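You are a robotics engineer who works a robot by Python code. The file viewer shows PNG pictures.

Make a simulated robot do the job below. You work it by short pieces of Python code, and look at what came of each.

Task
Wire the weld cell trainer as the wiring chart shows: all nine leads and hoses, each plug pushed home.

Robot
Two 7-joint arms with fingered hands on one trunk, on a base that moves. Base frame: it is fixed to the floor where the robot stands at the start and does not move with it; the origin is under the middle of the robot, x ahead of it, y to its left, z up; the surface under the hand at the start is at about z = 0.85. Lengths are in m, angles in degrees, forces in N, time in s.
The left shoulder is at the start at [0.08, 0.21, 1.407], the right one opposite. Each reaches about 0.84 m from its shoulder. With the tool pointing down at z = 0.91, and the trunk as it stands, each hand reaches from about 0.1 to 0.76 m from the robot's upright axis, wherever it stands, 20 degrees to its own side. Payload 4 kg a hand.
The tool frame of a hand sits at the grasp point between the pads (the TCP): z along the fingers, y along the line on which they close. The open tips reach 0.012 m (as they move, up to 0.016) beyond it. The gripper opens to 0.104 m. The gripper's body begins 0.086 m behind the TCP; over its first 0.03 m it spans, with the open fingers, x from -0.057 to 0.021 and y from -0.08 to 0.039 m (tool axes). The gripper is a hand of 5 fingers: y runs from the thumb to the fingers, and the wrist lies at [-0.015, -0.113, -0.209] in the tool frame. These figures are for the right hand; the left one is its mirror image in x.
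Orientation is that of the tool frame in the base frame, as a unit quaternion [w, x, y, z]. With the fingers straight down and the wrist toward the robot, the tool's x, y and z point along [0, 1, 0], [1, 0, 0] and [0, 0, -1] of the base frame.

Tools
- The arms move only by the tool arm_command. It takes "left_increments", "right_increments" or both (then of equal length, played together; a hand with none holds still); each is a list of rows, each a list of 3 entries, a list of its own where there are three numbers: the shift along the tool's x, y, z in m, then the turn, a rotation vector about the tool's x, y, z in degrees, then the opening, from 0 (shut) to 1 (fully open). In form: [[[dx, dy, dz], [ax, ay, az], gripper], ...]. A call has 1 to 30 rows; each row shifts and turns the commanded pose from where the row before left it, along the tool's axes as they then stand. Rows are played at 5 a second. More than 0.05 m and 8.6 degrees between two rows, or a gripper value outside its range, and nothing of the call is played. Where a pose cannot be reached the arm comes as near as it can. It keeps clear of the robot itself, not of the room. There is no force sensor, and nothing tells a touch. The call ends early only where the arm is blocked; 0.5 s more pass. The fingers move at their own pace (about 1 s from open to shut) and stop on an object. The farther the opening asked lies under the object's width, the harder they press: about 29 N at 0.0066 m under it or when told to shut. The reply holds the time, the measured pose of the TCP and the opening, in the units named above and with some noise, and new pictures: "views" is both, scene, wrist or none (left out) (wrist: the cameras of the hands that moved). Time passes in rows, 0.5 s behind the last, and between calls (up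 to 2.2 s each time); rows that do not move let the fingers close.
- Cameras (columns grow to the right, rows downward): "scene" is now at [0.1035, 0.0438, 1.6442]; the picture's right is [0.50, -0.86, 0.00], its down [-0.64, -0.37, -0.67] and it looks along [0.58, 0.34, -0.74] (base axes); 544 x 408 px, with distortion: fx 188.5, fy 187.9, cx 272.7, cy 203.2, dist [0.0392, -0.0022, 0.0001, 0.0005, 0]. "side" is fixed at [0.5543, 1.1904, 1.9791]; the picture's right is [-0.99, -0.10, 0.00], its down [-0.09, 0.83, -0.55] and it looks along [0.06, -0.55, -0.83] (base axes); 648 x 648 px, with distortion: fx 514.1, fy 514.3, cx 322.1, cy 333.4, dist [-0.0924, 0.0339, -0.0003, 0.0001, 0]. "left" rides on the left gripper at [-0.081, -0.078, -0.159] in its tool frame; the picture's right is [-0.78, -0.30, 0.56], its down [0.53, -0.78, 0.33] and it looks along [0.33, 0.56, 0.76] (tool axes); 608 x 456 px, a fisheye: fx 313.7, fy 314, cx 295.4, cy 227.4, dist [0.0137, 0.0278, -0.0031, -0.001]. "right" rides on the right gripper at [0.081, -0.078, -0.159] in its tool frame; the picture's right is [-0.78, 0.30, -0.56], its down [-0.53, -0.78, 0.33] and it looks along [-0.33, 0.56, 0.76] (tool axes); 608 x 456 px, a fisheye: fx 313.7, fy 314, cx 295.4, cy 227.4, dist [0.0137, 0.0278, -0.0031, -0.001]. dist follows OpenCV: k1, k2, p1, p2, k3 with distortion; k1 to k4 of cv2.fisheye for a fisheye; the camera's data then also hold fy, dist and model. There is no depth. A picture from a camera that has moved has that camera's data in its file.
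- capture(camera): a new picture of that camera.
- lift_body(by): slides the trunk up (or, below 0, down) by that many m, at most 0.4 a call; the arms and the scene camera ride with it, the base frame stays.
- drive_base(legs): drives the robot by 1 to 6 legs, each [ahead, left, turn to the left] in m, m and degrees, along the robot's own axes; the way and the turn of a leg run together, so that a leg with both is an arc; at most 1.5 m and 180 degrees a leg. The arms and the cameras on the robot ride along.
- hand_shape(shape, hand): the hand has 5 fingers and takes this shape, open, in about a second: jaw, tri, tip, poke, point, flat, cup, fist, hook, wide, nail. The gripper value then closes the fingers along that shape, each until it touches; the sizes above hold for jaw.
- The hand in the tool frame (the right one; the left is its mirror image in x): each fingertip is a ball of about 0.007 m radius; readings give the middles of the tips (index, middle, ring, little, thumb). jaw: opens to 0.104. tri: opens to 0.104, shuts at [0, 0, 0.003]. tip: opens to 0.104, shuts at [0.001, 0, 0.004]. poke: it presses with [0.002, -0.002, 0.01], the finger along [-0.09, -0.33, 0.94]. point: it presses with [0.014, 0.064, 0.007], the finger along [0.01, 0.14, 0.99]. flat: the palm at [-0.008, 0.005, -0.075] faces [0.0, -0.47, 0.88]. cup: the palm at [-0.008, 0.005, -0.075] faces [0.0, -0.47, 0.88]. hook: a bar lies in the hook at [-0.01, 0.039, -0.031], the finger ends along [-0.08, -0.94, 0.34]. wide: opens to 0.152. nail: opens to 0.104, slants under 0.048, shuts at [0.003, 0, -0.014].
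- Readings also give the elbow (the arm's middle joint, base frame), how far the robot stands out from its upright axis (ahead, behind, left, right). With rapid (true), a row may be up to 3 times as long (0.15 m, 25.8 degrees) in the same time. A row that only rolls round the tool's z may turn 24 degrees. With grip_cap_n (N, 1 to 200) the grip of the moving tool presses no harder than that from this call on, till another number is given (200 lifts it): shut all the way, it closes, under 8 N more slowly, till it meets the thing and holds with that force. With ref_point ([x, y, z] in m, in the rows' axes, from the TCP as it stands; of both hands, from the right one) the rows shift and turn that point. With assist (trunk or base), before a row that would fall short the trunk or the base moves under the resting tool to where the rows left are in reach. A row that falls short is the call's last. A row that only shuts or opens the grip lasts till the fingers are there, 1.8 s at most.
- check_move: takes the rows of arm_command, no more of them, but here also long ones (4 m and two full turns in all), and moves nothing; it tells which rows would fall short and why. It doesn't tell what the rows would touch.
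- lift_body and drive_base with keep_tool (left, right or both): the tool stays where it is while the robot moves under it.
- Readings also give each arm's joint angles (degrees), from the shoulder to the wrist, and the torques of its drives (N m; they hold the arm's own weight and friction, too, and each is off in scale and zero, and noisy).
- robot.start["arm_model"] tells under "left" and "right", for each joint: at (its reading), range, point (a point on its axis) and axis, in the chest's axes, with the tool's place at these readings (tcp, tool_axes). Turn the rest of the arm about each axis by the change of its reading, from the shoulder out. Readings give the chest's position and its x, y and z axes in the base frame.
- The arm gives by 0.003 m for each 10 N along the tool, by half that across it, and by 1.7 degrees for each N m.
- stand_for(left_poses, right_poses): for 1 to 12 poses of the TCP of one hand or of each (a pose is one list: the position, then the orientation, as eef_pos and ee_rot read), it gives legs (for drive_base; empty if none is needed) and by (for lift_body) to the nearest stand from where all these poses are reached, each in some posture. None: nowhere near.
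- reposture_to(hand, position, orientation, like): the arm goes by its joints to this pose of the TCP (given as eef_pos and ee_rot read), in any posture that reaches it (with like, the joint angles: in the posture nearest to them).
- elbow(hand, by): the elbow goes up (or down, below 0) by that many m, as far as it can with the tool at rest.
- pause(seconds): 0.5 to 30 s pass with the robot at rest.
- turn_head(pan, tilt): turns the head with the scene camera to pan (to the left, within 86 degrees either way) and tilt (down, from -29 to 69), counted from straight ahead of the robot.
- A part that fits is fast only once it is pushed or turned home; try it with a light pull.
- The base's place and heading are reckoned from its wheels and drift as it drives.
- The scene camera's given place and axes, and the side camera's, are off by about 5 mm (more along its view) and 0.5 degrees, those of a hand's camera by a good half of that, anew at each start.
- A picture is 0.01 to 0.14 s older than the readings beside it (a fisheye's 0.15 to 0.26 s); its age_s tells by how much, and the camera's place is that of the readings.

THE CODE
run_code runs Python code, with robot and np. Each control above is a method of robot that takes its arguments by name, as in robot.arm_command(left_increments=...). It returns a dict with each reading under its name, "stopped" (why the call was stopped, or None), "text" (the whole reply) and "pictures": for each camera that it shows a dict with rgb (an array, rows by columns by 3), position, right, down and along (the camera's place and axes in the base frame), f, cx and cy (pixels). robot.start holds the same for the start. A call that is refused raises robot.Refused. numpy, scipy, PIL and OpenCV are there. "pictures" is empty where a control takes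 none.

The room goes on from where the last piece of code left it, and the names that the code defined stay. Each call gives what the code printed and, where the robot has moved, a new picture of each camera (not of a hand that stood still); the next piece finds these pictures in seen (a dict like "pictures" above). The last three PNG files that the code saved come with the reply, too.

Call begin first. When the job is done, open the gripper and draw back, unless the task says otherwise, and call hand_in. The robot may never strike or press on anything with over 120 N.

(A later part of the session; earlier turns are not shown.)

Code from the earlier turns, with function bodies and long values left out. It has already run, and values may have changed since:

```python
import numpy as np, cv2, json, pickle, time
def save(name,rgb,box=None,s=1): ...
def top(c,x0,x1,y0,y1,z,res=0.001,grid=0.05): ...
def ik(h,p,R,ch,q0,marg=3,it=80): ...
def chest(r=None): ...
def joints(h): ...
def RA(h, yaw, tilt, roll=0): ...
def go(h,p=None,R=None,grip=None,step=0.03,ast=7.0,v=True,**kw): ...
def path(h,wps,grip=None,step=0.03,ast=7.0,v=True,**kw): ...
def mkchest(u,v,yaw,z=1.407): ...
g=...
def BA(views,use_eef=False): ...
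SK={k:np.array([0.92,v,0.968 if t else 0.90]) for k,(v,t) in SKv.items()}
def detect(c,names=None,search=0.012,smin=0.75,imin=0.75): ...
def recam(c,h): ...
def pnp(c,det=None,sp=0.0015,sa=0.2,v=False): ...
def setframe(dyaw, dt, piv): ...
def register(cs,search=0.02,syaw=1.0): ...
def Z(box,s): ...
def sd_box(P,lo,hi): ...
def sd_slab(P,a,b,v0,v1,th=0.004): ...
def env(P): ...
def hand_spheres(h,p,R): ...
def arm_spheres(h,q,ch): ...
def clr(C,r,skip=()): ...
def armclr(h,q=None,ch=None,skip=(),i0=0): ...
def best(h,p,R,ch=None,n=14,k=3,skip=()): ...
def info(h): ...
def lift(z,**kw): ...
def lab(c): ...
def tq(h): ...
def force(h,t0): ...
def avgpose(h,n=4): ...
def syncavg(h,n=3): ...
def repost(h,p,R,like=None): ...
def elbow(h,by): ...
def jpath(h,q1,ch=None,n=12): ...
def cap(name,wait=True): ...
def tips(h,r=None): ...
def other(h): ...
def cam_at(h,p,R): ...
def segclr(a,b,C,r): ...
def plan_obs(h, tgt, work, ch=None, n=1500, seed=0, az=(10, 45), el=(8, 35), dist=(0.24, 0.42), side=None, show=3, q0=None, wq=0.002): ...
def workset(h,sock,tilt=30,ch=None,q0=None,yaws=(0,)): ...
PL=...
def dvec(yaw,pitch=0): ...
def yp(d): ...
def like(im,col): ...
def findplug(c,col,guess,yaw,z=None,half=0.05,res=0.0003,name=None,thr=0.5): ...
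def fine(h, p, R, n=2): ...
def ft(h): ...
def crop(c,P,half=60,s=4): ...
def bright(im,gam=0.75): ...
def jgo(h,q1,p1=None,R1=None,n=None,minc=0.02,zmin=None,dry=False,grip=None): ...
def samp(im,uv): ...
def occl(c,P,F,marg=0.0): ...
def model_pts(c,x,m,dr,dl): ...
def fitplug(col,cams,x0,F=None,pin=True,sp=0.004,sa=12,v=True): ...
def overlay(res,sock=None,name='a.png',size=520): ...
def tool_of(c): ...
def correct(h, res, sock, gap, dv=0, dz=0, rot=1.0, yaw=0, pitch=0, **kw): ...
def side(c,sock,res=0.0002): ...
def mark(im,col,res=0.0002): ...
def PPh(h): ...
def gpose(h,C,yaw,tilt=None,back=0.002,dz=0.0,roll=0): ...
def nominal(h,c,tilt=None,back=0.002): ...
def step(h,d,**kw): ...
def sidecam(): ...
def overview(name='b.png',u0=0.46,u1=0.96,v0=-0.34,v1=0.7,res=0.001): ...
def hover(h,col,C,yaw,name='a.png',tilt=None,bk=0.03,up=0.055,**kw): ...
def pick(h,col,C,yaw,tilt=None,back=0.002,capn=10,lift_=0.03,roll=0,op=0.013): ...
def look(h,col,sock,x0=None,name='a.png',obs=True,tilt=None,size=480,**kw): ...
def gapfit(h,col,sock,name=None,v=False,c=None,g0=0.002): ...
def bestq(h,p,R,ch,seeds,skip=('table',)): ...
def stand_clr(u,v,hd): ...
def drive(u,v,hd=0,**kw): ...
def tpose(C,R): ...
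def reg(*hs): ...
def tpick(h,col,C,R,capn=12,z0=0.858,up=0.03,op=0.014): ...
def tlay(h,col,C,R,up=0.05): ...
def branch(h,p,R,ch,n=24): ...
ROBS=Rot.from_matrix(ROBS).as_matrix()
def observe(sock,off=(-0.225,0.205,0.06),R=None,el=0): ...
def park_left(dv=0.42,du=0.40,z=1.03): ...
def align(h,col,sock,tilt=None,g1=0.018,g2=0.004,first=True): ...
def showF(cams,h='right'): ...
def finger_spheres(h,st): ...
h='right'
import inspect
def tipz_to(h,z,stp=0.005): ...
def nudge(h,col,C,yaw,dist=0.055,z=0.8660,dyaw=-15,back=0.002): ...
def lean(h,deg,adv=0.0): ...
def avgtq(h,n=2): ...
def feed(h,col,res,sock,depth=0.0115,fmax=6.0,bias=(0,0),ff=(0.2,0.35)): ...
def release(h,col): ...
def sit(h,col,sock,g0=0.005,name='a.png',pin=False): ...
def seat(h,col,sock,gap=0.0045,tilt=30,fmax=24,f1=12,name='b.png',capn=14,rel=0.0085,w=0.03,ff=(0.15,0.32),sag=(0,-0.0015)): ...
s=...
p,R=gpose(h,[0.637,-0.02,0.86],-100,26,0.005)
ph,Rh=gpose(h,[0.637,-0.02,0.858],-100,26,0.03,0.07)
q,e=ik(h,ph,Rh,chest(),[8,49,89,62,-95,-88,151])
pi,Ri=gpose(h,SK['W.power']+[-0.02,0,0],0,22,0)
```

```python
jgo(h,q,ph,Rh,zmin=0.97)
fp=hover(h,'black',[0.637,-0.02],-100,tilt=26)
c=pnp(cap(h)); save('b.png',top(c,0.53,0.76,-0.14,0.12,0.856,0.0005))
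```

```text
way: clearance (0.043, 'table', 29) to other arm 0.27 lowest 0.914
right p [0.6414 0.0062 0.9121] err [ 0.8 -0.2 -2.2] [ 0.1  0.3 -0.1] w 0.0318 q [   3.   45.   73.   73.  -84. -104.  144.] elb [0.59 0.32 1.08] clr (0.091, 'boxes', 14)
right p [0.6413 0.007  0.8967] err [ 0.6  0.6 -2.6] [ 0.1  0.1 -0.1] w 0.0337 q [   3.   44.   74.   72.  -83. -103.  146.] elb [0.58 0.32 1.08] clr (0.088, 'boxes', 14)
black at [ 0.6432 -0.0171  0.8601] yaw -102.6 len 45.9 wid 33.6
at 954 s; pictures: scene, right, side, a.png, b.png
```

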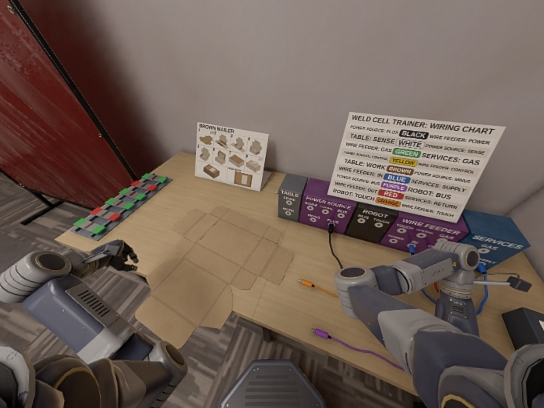

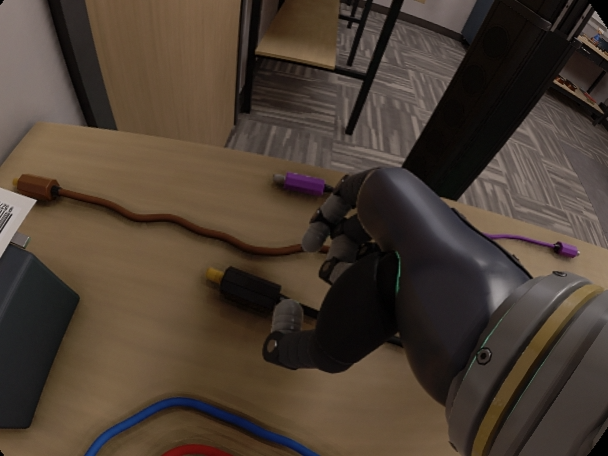

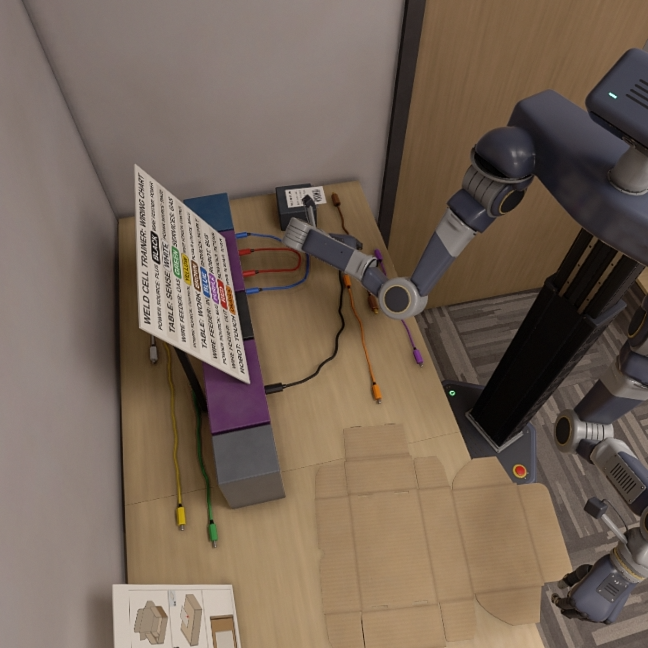

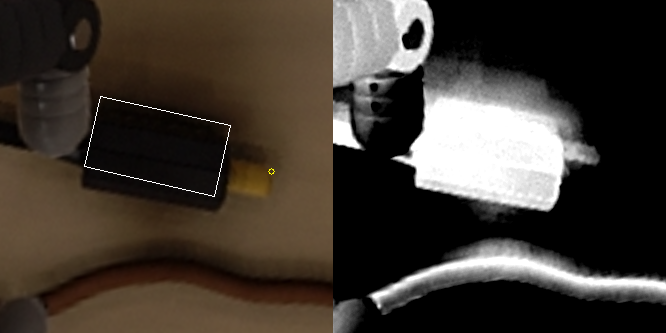

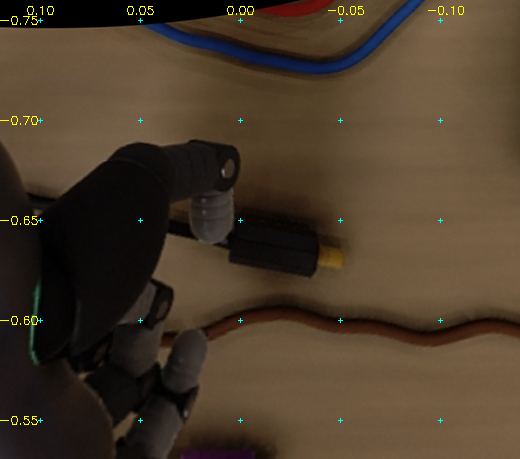

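```python
_like0=like if '_like0' not in globals() else _like0
def like(im,col):
    if col=='black':
        f=im.astype(np.float32)+4; S=f.sum(-1); return np.minimum(_like0(im,col),1.5-(f[...,0]-f[...,2])/S*6)
    return _like0(im,col)
fp2=findplug(c,'black',[0.637,-0.02],-100,name='b.png')
C=np.array([0.6377+0.001,-0.0174,0.8597]); g.off=np.zeros(3)
pick(h,'black',C,-99.7,tilt=26,back=0.005,capn=12,op=0.008)
c=cap(h); r_=fitplug('black',[c],nominal(h,c,26,0.005),finger_spheres(h,c['st'])); overlay(r_,None,'a.png')
```

```text
black at [ 0.6379 -0.016   0.8601] yaw -99.8 len 43.4 wid 19.9
dz 0.001 tips z [0.8609 0.8616] F [ 0.8  1.3 -3.5]
held (0.0134, [0.0033, 0.0139, -0.0125], [0.0026, -0.016, -0.0146])
right p [ 0.6366 -0.0151  0.874 ] err [-1.4  0.5 -2. ] [-0.2  0.   0. ] w 0.0127 q [  8.  42.  72.  67. -82. -99. 147.] elb [0.58 0.31 1.07] clr (0.087, 'boxes', 14)
lifted (0.0127, [0.0033, 0.0139, -0.0125], [0.0026, -0.016, -0.0146])
fit C [ 0.6367 -0.0214  0.8879] yaw -108.5 pitch -5.4 sd [1.3 0.2 2.6] [2.5 5.2] n [(30, 4)] dr,dl [-0.2 -0.1] rms 0.65
at 966 s; pictures: scene, right, side, b.png, a.png
```

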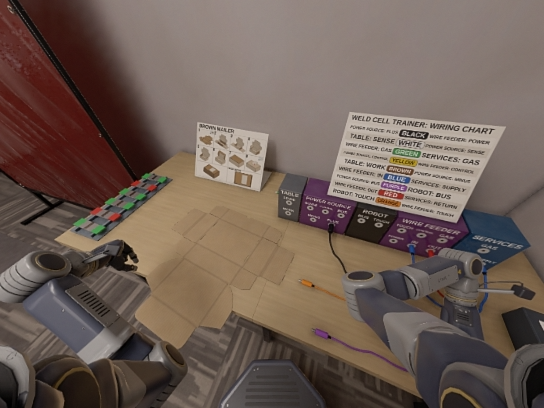

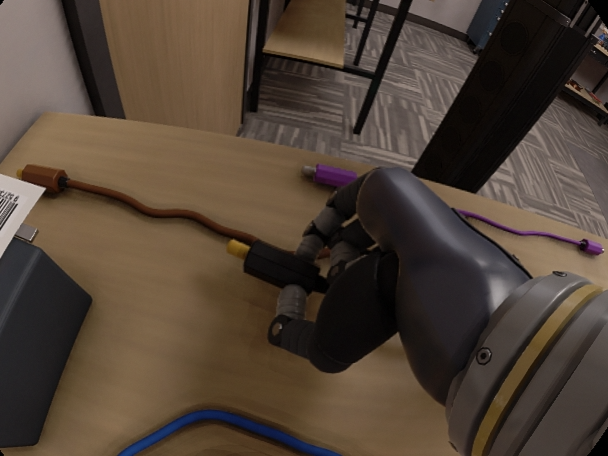

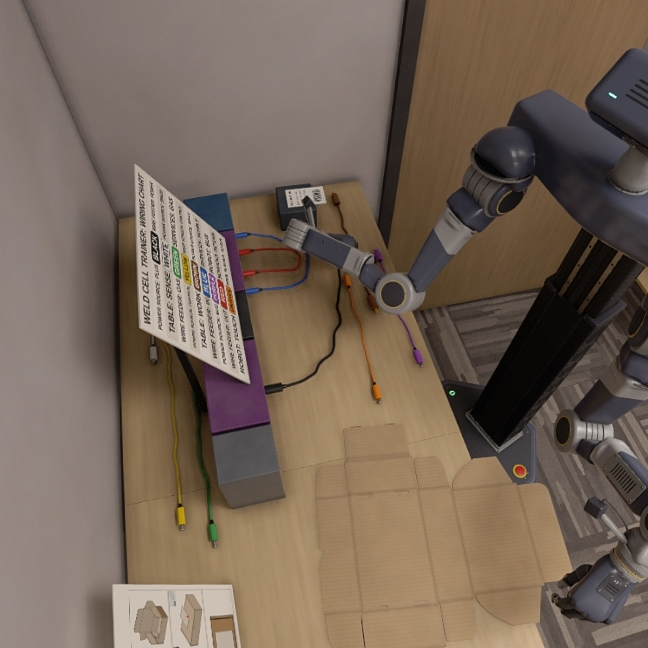

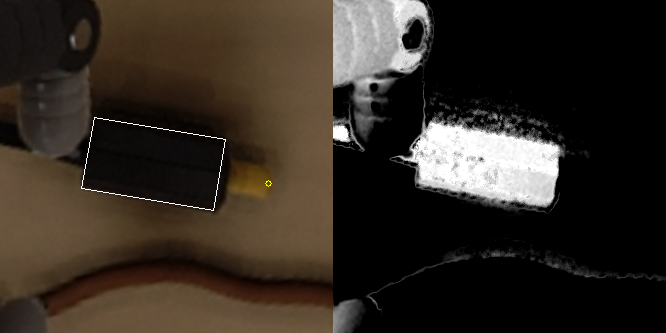

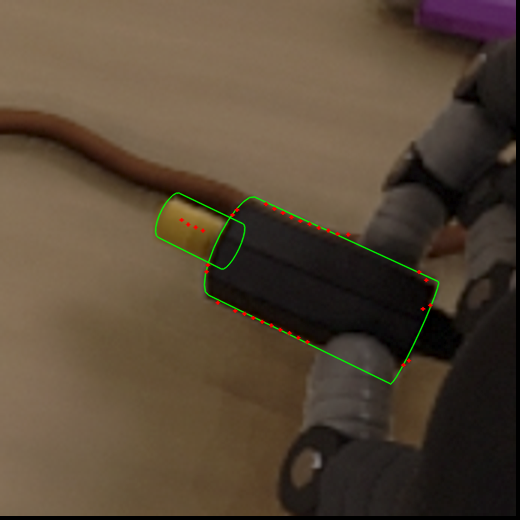

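```python
wps=[gpose(h,[0.645,0.0,0.93],-92,26,0),gpose(h,[0.69,0.08,0.945],-62,26,0),gpose(h,[0.76,0.14,0.935],-28,26,0),gpose(h,[0.81,0.155,0.915],-7,26,0),gpose(h,SK['W.power']+[-0.072,0,0],0,26,0)]
path(h,wps,step=0.01,ast=3.5); print(ft(h))
observe('W.power',el=8)
c=pnp(cap(h)); g.inhand=None
res=look(h,'black','W.power',x0=nominal(h,c,26,0.005))
```

```text
right p [0.8494 0.1486 0.8829] err [-1.9 -0.4 -3.4] [-0.3  0.3  0.1] w 0.0126 q [-28.  24.  62.  84. -54. -65.  90.] elb [0.46 0.34 1.02] clr (0.048, 'boxes', 15)
(0.0126, [0.0033, 0.0139, -0.0125], [0.0026, -0.016, -0.0146])
way: clearance (0.082, 'table', 1) to other arm 0.027 lowest 0.988
left p [0.6935 0.3447 0.9884] err [-1.5  0.1  0.5] [ 0.2 -0.2  0.2] w 0.0087 q [-39.  35.  16.  59.  51. -93. 102.] elb [0.4  0.59 1.04] clr (0.099, 'boxes', 15)
fit C [0.8568 0.1471 0.8954] yaw -3.7 pitch 1.3 sd [0.1 0.1 0.2] [0.4 0.6] n [(30, 5), (23, 5)] dr,dl [-0.1  1.4 -0.6  0.8] rms 0.28
  tip-socket mm [-28.2  -5.2  -3.8] in hand [7.7 1.  5.1] [0.908 0.068 0.414] w 0.0118 rings [5, 2]
at 981 s; pictures: scene, right, left, side, a.png
```

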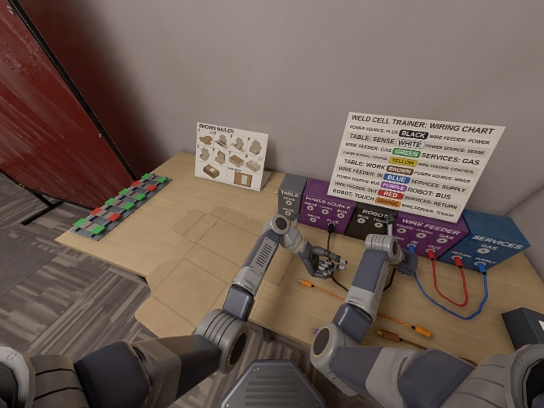

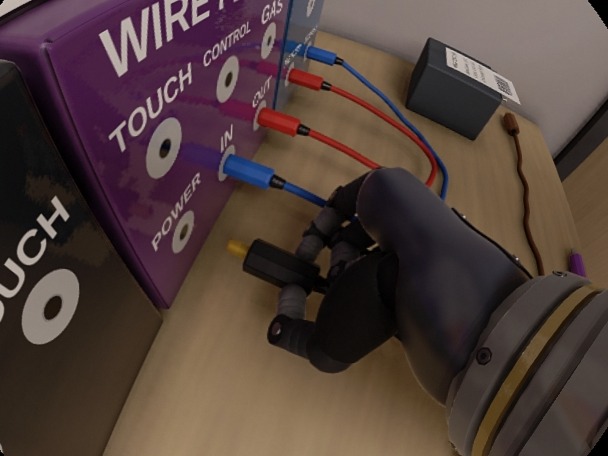

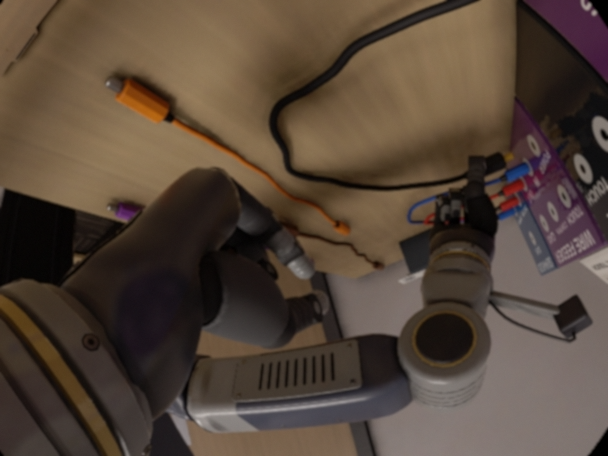

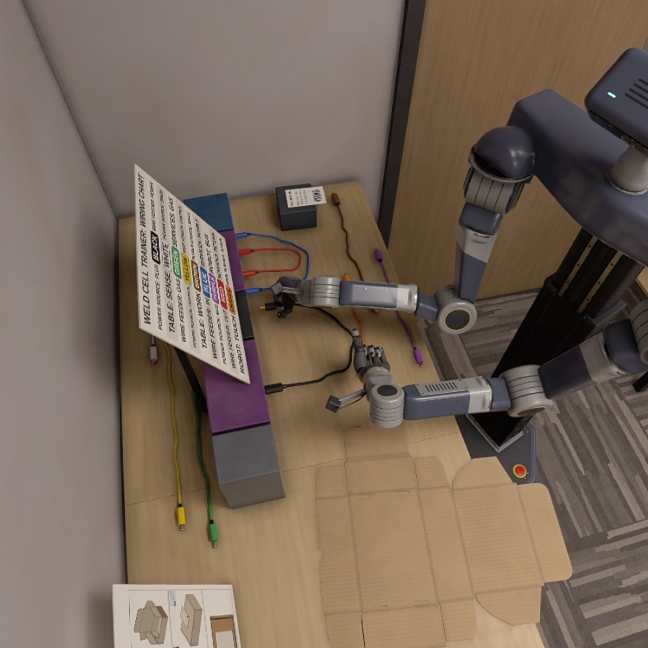

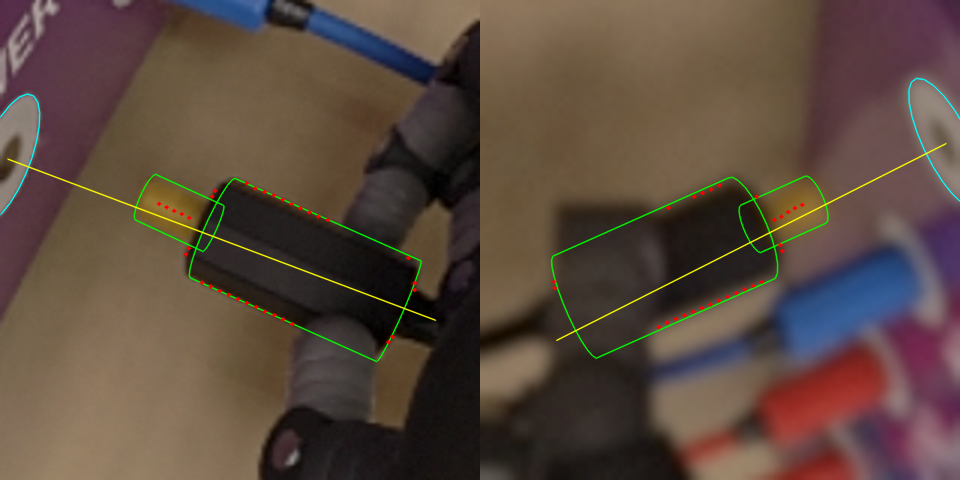

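```python
def armgap():
    Ca,ra=arm_spheres('left',joints('left'),chest()); Cb,rb=arm_spheres('right',joints('right'),chest())
    Ca=np.vstack([Ca,tips('left')]); ra=np.r_[ra,[.01]*5]; Cb=np.vstack([Cb,tips('right')]); rb=np.r_[rb,[.01]*5]
    D=np.linalg.norm(Ca[:,None]-Cb[None],axis=2)-ra[:,None]-rb[None]; return round(float(D.min()),3),np.unravel_index(D.argmin(),D.shape)
print(armgap()); step('left',[0,0.02,0])
correct(h,res,'W.power',0.014,rot=0.9,v=False); res=look(h,'black','W.power',name='a.png'); info(h); print(armgap())
if abs(res['x'][3])<3 and abs(res['x'][4])<3.5:
    d=feed(h,'black',res,'W.power')
    res2=look(h,'black','W.power',name='b.png',pin=False); info(h)
```

```text
(0.029, (np.int64(33), np.int64(27)))
correct: turn 3.5 shift [13.9  2.8  4.6]
fit C [0.8701 0.1544 0.9025] yaw -2.1 pitch -3.1 sd [0.1 0.6 1.2] [1.2 2.3] n [(30, 5), (9, 5)] dr,dl [-0.4  0.8  0.7 -0.8] rms 0.65
  tip-socket mm [-15.    3.1   0.6] in hand [ 8.9 -0.6  2.8] [0.879 0.097 0.467] w 0.0117 rings [5, 2]
right p [0.8626 0.1534 0.8871] err [-2.7  1.6 -3.8] [-0.4 -0.  -0. ] w 0.0117 q [-25.  26.  61.  82. -54. -64.  86.] elb [0.47 0.35 1.03] clr (0.04, 'boxes', 15)
(0.04, (np.int64(33), np.int64(27)))
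feed [(-4.9, -1.1, 0.9, 0.0), (-3.5, -0.3, 0.8, 0.0), (-2.4, -0.4, 1.1, 0.0), (-2.4, -0.2, -0.7, 0.0), (-1.1, -0.3, -0.4, 0.0), (1.9, -0.5, -1.1, 0.0), (2.9, -0.5, -0.1, 0.7), (4.5, -0.5, 0.2, 2.0), (5.1, -1.3, -1.0, 3.4), (6.7, 0.0, -0.0, 2.3), (8.6, 1.0, 0.7, 3.2), (10.6, -0.6, 1.2, 5.3), (10.1, -0.9, 0.9, 6.9)] 0.0116
fit C [0.8943 0.1488 0.9007] yaw -2.9 pitch -6.3 sd [0.1 0.2 0.4] [1.  1.5] n [(29, 0), (18, 0)] dr,dl [-0.1  0.8 -0.5 -0.1] rms 0.45
  tip-socket mm [ 9.  -3.  -3.2] in hand [6.6 0.3 5.1] [0.853 0.104 0.511] w 0.0115 rings [2, 2]
right p [0.888  0.1485 0.8885] err [-5.5 -3.1 -3.1] [-0.4  0.4 -0.1] w 0.0115 q [-19.  31.  59.  76. -58. -61.  85.] elb [0.5  0.35 1.04] clr (0.02, 'boxes', 15)
at 1002 s; pictures: scene, right, left, side, a.png, b.png
```

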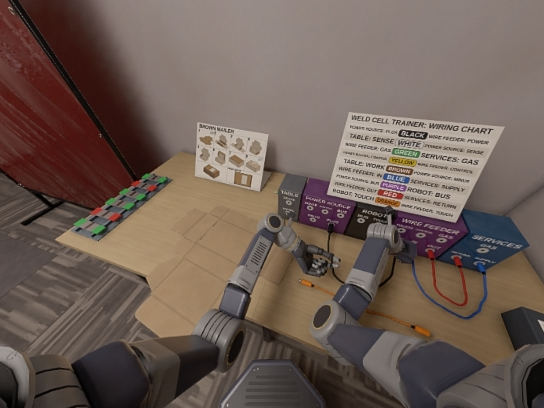

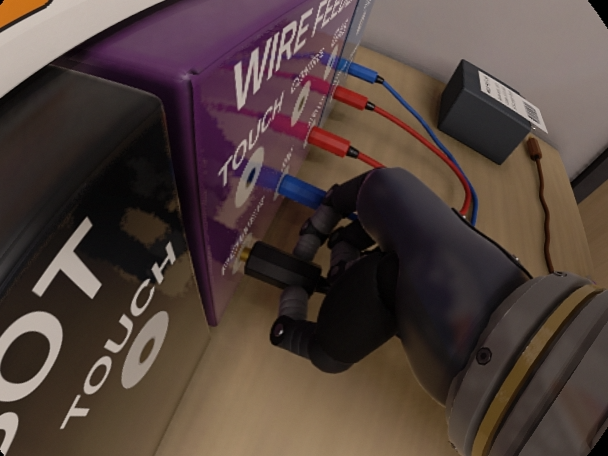

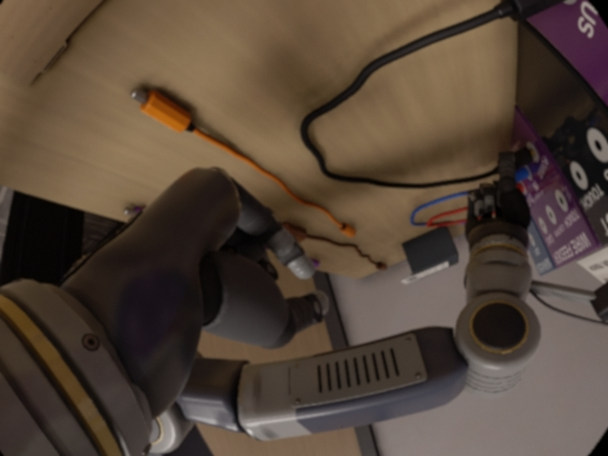

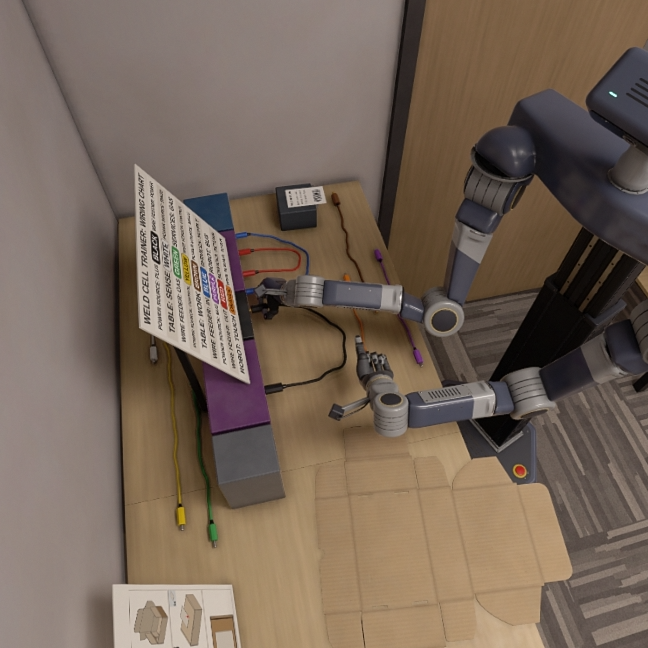

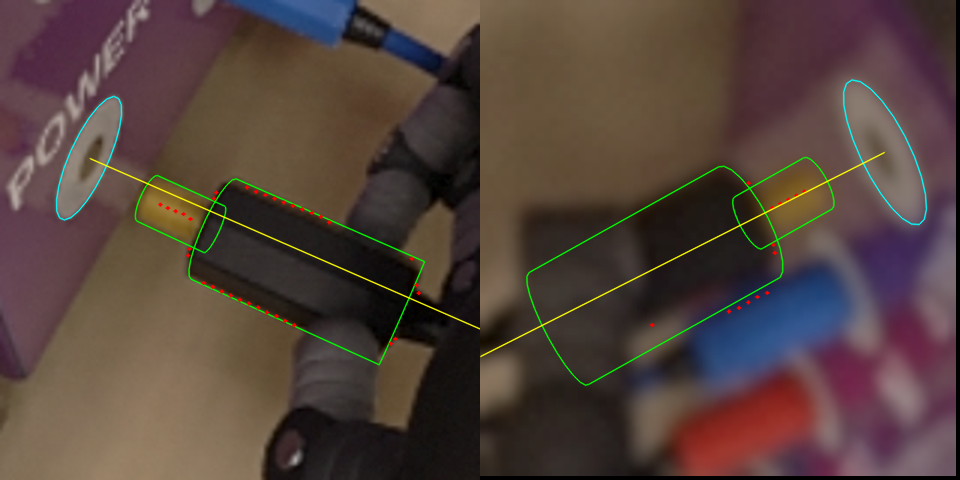

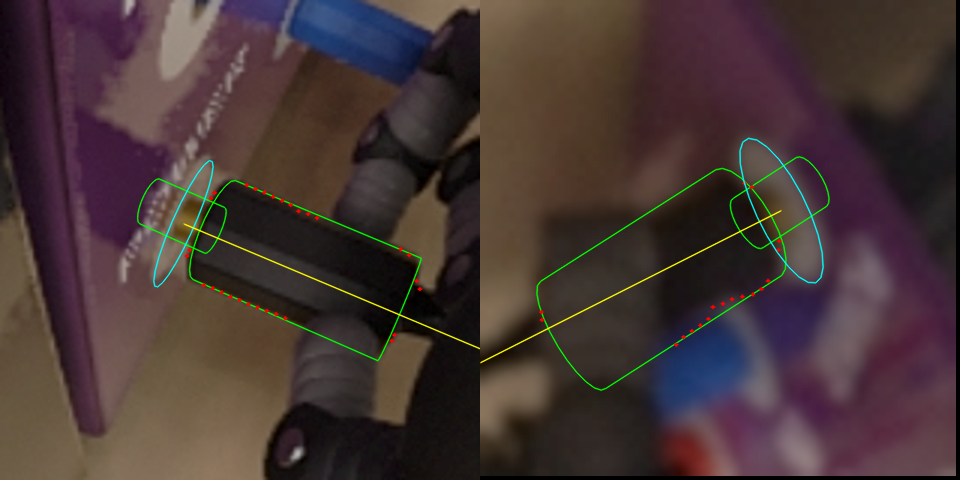

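```python
def like(im,col):
    if col=='black' and im.shape[0]==im.shape[1]:
        f=im.astype(np.float32)+4; S=f.sum(-1); return np.minimum(_like0(im,col),1.5-(f[...,0]-f[...,2])/S*6)
    return _like0(im,col)
src='''
def finish(h,col,sock,w=None,**kw):
    release(h,col); r=sit(h,col,sock); m=PL[col]; S=SK[sock]
    fr=r['C']+r['d']*m['L']/2-S; tl=r['C']-r['d']*(m['L']/2+0.005)-S
    if not(-0.009<fr[0]<0.001 and np.linalg.norm(fr[1:])<0.004): print('CHECK: not as expected'); return None
    return seat(h,col,sock,gap=max(0.001,-fr[0]),w=w or (0.05 if m['r']>0.01 else 0.03),sag=(float(np.clip(tl[1],-0.002,0.002))*0.7,float(np.clip(tl[2],-0.003,0.0))),**kw)
'''
open('lib30.py','w').write(src); exec(src)
finish(h,'black','W.power')
```

```text
fit C [0.8942 0.1507 0.9003] yaw -1.3 pitch -1.0 sd [0.1 0.1 0.1] [0.4 0.8] n [(46, 0), (45, 0)] dr,dl [-0.1 -0.1  0.5 -0.2] rms 0.49
  front [-5.8  0.2 -0. ] tail [-45.8   1.2   0.6]
push dp [ 4.9 -2.3  0.1] cmd [10.   0.8  1.7] F [6.5 3.  3.3] gap 5.8
push dp [ 7.3 -1.7  2.9] cmd [12.   1.1  2.3] F [6.  2.9 2.9] gap 1.3
push dp [ 8.4 -1.7  2.5] cmd [14.   1.1  2.4] F [6.4 3.8 3.2] gap 0.7
push dp [ 8.7 -2.2  2.9] cmd [16.   1.2  2.6] F [9.1 3.9 3.4] gap 0.4
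push dp [ 8.9 -2.5  2.8] cmd [18.   1.3  2.7] F [12.1  3.9  3.4] gap 1.0
end dp [ 8.9 -2.5  2.8] cmd [20.   1.3  2.7] F [12.2  4.9  5.4] gap 0.1 w 0.0034 0.0046
gap pushed -0.0 after -0.2
at 1029 s; pictures: scene, right, side, a.png, b.png
```

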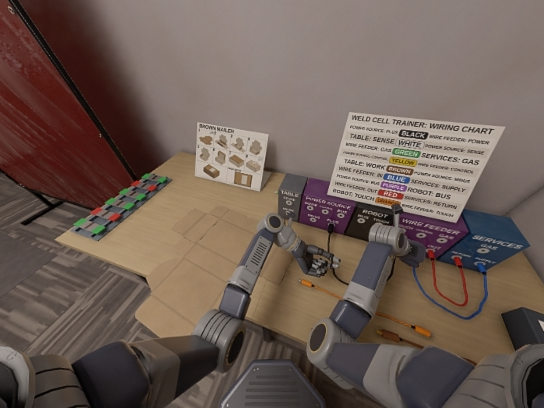

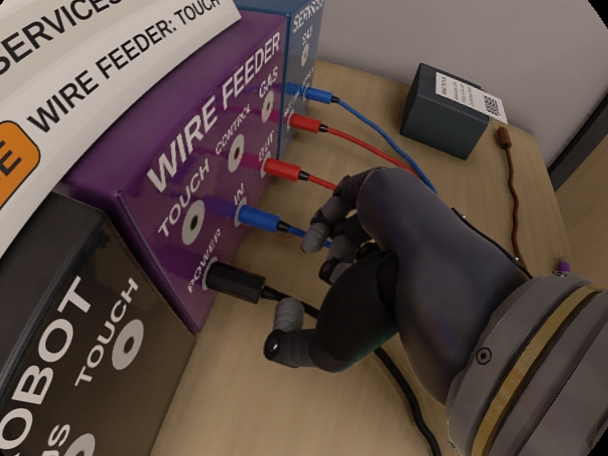

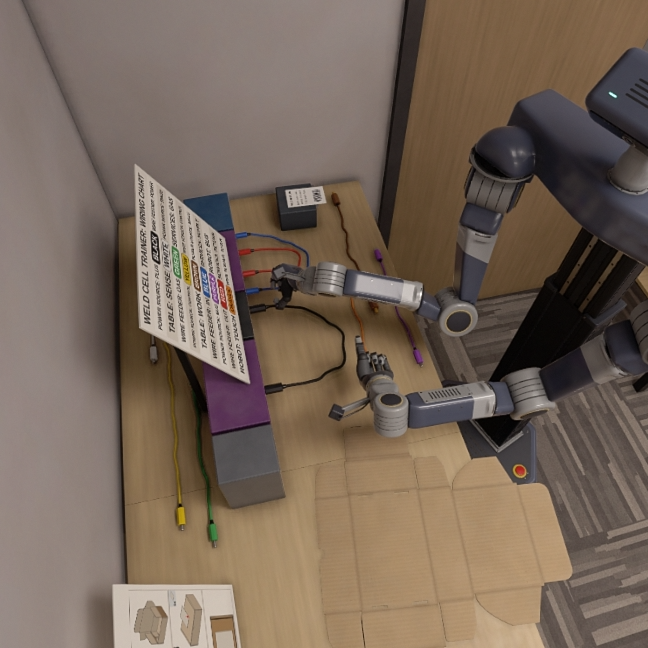

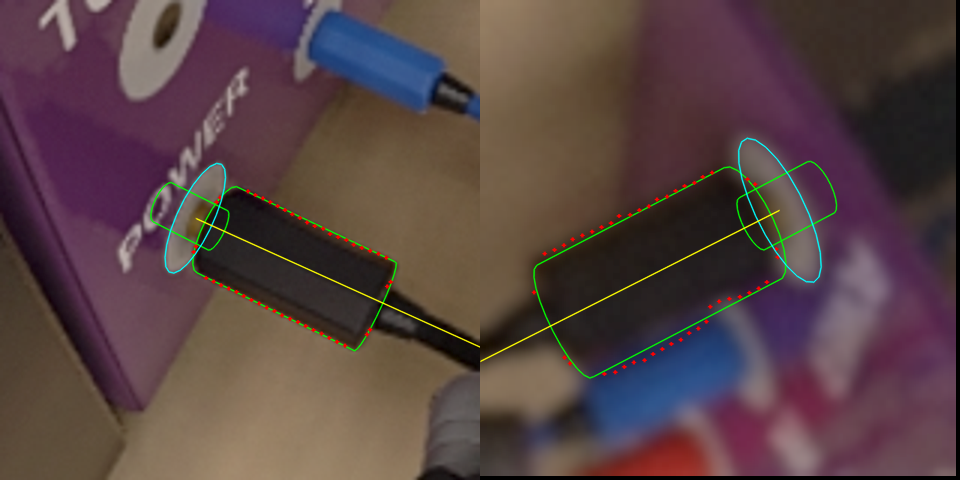

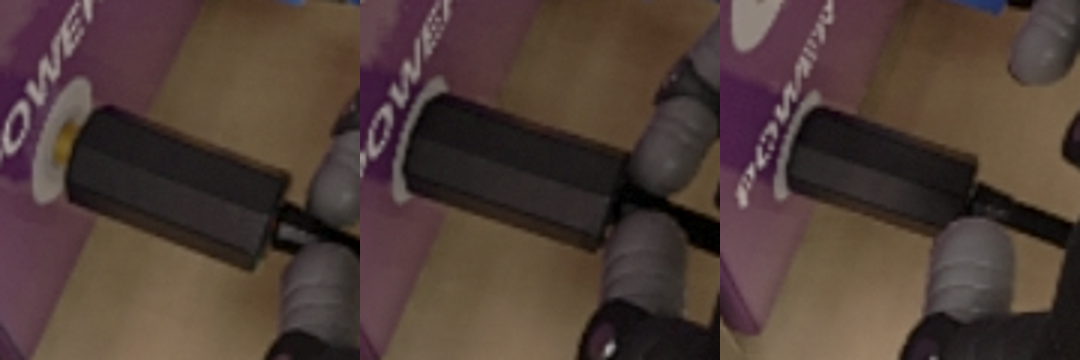

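```python
go(h,g.cmd[h][0]+[-0.03,0,0.06],v=False); park_left(); lift(1.34)
go(h,[0.72,0.2,1.02],RA(h,50,24)); 
drive(0.16,0.36,0); reg()
p,R=gpose(h,[0.589,0.17,0.858],90,26,0.03,0.055); best(h,p,R,k=1)
go(h,p+[0,0,0.06],R,v=False)
fp=hover(h,'brown',[0.589,0.170],90,tilt=26)
c=pnp(cap(h)); save('b.png',top(c,0.49,0.72,0.04,0.34,0.856,0.0005))
```

```text
way: clearance (0.106, 'card', 23) to other arm 0.128 lowest 1.029
left p [0.4855 0.948  1.0304] err [-1.8  0.5  0.4] [-0.2  0.2 -0.1] w 0.0087 q [  34.   22.   16.  113.   20. -104.  -17.] elb [0.31 0.72 1.02] clr (0.099, 'card', 23)
chest [0.2503 0.4203 1.3371] []
right p [0.7204 0.1981 1.0193] err [ 0.4 -1.9 -0.7] [-0.1 -0.3 -0. ] w 0.0328 q [-39. -28.  60. 128.   9. -71.  60.] elb [0.3  0.13 1.08] clr (0.23, 'table', 24)
base [ 0.1516  0.3628 -0.2129] (0.067, 'leg') []
register n [3] shift mm [4.8 9.  0.1] yaw 0.28 rms 0.04
register n [3] shift mm [-0.1  0.   0. ] yaw 0.03 rms 0.03
base [0.1557 0.3676 0.0969]
   m 50 [-57. -12.  72.  96.  45. -62. -13.] elb [0.18 0.11 1.05] arm (0.162, 'table', 14) hand (0.057, 'table', 3)
right p [0.5912 0.1424 0.898 ] err [ 1.2 -1.  -1.3] [0.3 0.1 0. ] w 0.0345 q [-75. -33.  70.  96.  55. -45.   4.] elb [ 0.18 -0.01  1.09] clr (0.115, 'table', 12)
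pnp n 5 rms 0.029 dp mm [-2.7 -2.9  1.2] da [0.08 0.06 0.38]
brown at [0.5936 0.1713 0.8601] yaw 92.1 len 44.8 wid 18.4
at 1048 s; pictures: scene, right, left, side, a.png, b.png
```

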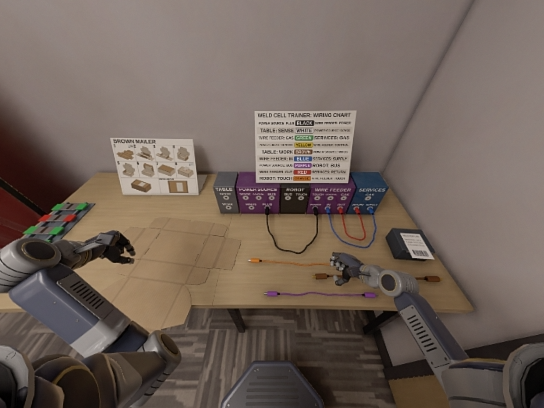

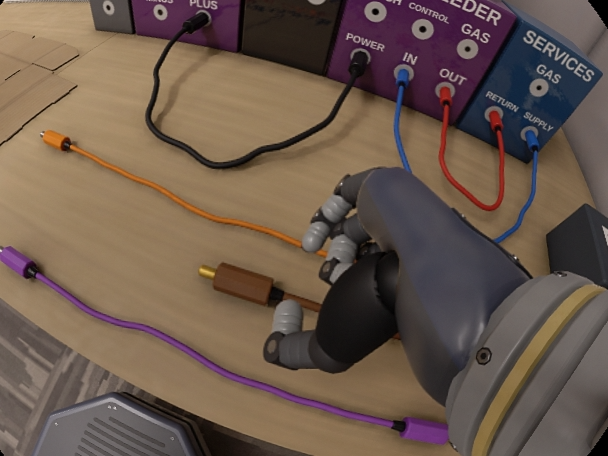

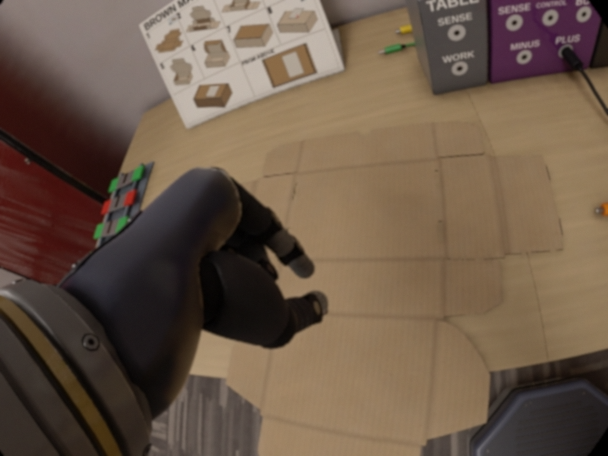

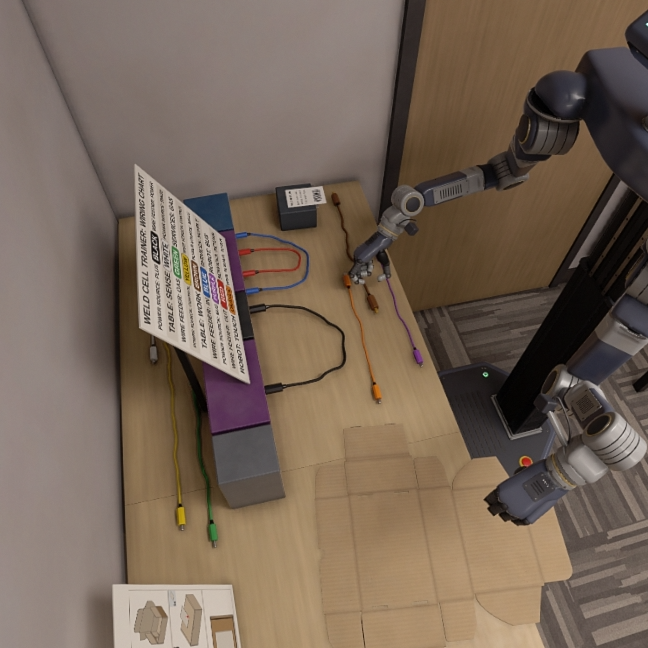

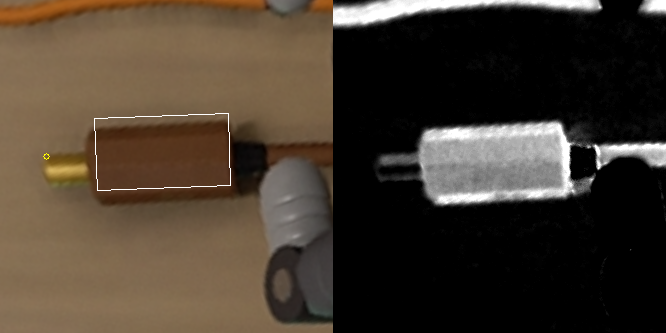

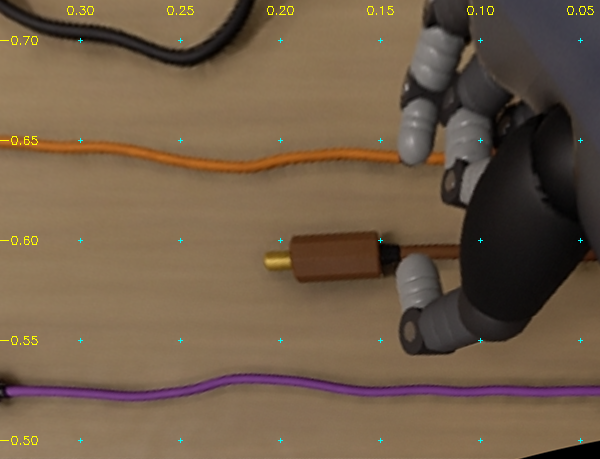

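```python
def like(im,col):
    f=im.astype(np.float32)+4; S=f.sum(-1)
    if col=='black' and im.shape[0]==im.shape[1]: return np.minimum(_like0(im,col),1.5-(f[...,0]-f[...,2])/S*6)
    if col=='brown': return ((f[...,0]-f[...,1])/S-0.09)*11
    return _like0(im,col)
elbow(h,-0.05); reg(); syncavg(h,2)
fp=hover(h,'brown',[0.591,0.172],91,tilt=26)
```

```text
right p [0.5915 0.1423 0.8984] err [ 1.5 -1.1 -0.9] [ 0.2  0.  -0. ] w 0.0345 q [-56. -12.  72.  96.  45. -62. -14.] elb [0.19 0.11 1.05] clr (0.116, 'table', 12)
register n [5] shift mm [-3.5 -0.2  0.9] yaw 0.39 rms 0.07
register n [5] shift mm [-0.2  0.   0.1] yaw 0.0 rms 0.05
base [0.1513 0.3621 0.4878]
right p [0.5925 0.1469 0.8999] err [0.  1.5 0.6] [ 0.1 -0.3 -0.1] w 0.0345 q [-57. -11.  72.  96.  45. -62. -14.] elb [0.19 0.11 1.05] clr (0.116, 'table', 12)
pnp n 6 rms 0.023 dp mm [ 0.8  0.2 -0.6] da [0.21 0.05 0.06]
brown at [0.5902 0.1709 0.8601] yaw 94.2 len 45.7 wid 23.0
at 1052 s; pictures: scene, right, side, a.png
```

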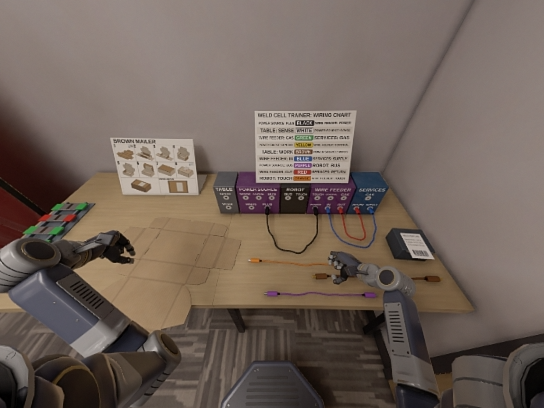

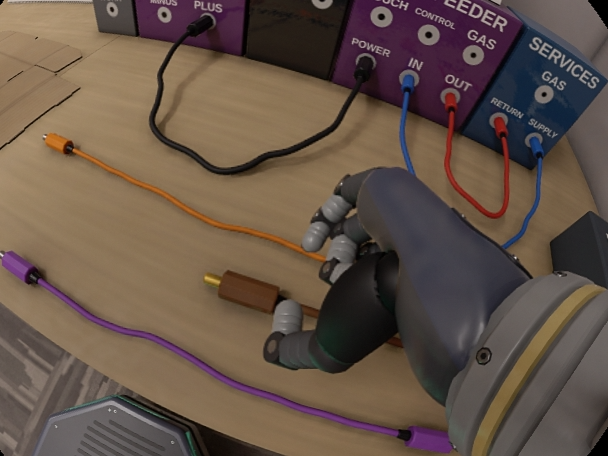

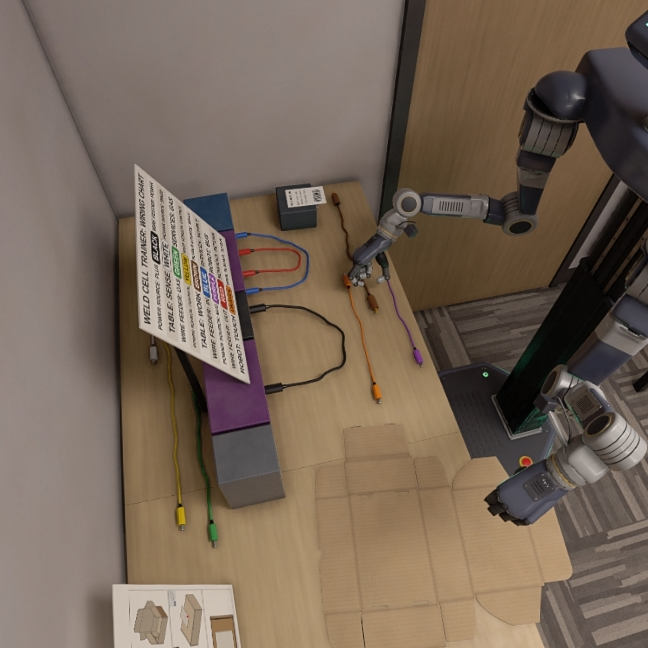

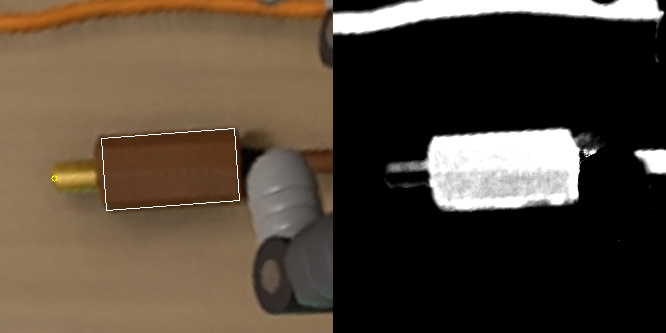

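```python
C,yaw=fp
pick(h,'brown',C,93,tilt=26,back=0.005,capn=12)
path(h,[gpose(h,[0.59,0.25,0.90],90,26,0),gpose(h,[0.59,0.40,0.905],88,26,0)],step=0.01); print(ft(h))
park_left(dv=0.36)
c=pnp(cap(h)); r_=fitplug('brown',[c],nominal(h,c,26,0.005),finger_spheres(h,c['st'])); overlay(r_,None,'a.png')
```

```text
dz 0.001 tips z [0.8616 0.8624] F [ 0.   0.4 -2.2]
held (0.0095, [0.0032, 0.0112, -0.0128], [0.0045, -0.0179, -0.0136])
right p [0.5917 0.1694 0.8778] err [0.9 0.2 1.4] [ 0.1 -0.   0.2] w 0.0093 q [-56. -10.  67.  93.  44. -58. -16.] elb [0.19 0.1  1.05] clr (0.094, 'table', 12)
lifted (0.0093, [0.0023, 0.0122, -0.0127], [0.0045, -0.0179, -0.0136])
right p [0.5907 0.4049 0.8923] err [-0.4  1.6  1. ] [-0.3 -0.2  0.3] w 0.0089 q [-60.   0.  28.  92.  -4. -48.  45.] elb [0.22 0.14 1.04] clr (0.109, 'table', 12)
(0.0089, [0.0041, 0.0115, -0.0111], [0.0045, -0.0179, -0.0136])
way: clearance (0.14, 'card', 23) to other arm 0.177 lowest 1.03
left p [0.5488 0.7256 1.0296] err [ 0.6  0.1 -0.4] [ 0.  -0.1  0.1] w 0.0087 q [ 26.   8.  15. 119.  19. -93. -12.] elb [0.25 0.57 1.04] clr (0.148, 'card', 23)
fit C [0.5876 0.4097 0.9081] yaw 87.8 pitch -1.8 sd [1.5 0.2 3.1] [2.2 4.4] n [(29, 5)] dr,dl [-0.1  1. ] rms 0.29
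at 1069 s; pictures: scene, right, left, side, a.png
```

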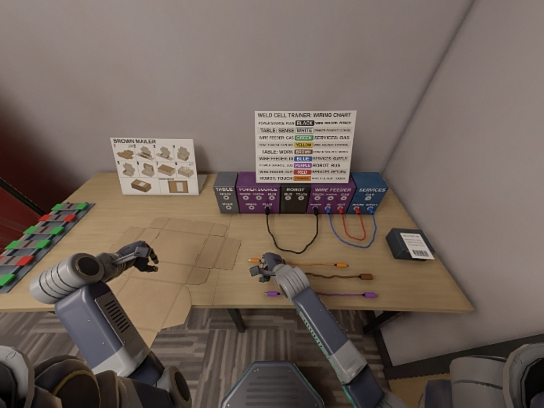

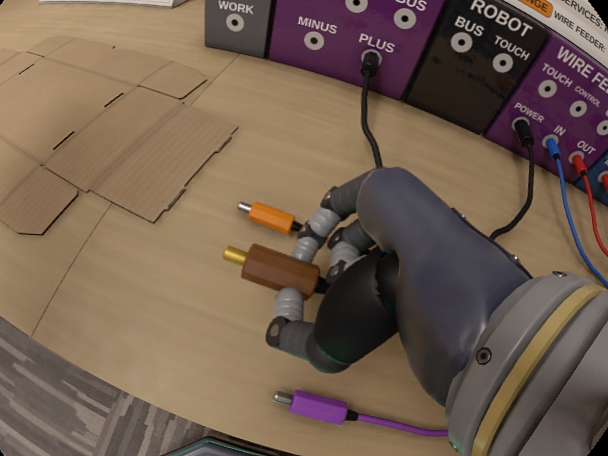

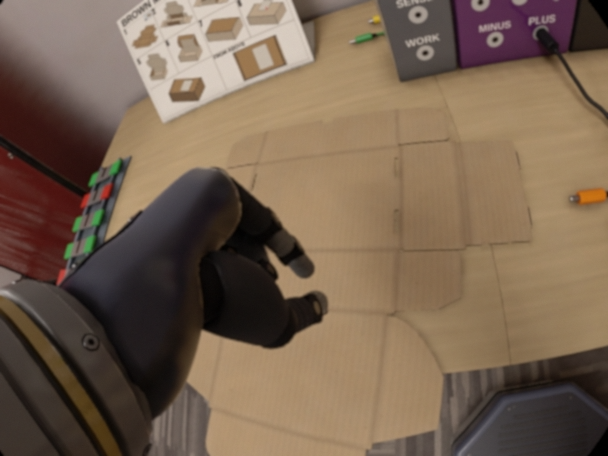

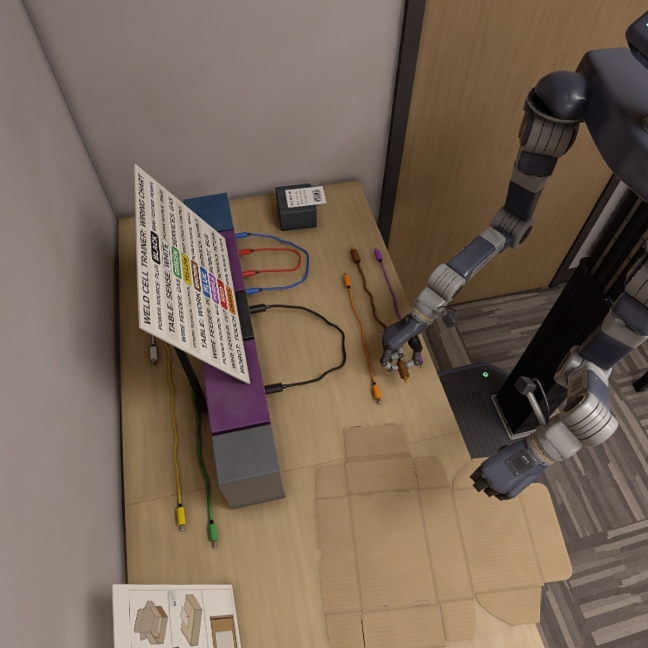

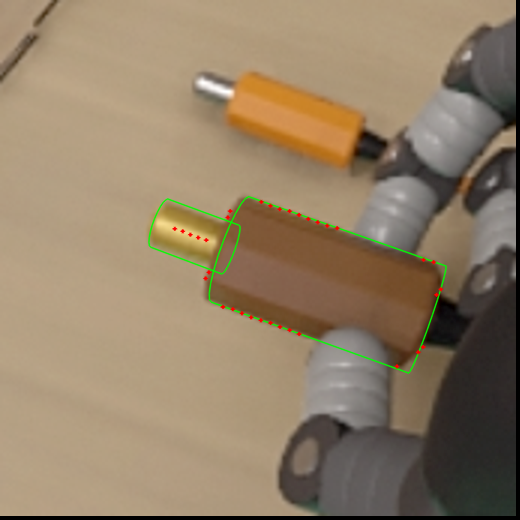

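```python
drive(0.15,0.66,0,keep_tool='right'); syncavg(h,2); info(h)
path(h,[gpose(h,[0.59,0.68,0.905],88,26,0)],step=0.01); print(ft(h))
c=overview('b.png',v0=-0.1,v1=0.9)
```

```text
base [0.1506 0.6563 0.9878] (0.142, 'leg') []
right p [0.5886 0.4084 0.8923] err [-0.6 -0.1 -0. ] [-0. -0. -0.] w 0.009 q [-62. -11.  84.  93.  47. -64. -19.] elb [0.19 0.41 1.04] clr (0.108, 'table', 12)
right p [0.5899 0.6824 0.8932] err [-1.2 -0.9  1.9] [ 0.2 -0.1  0.2] w 0.0088 q [-58.  -2.  29.  94.   0. -48.  40.] elb [0.21 0.43 1.04] clr (0.104, 'card', 12)
(0.0088, [0.0079, 0.0131, -0.0119], [0.0048, -0.0171, -0.0146])
at 1083 s; pictures: scene, right, left, side, b.png
```

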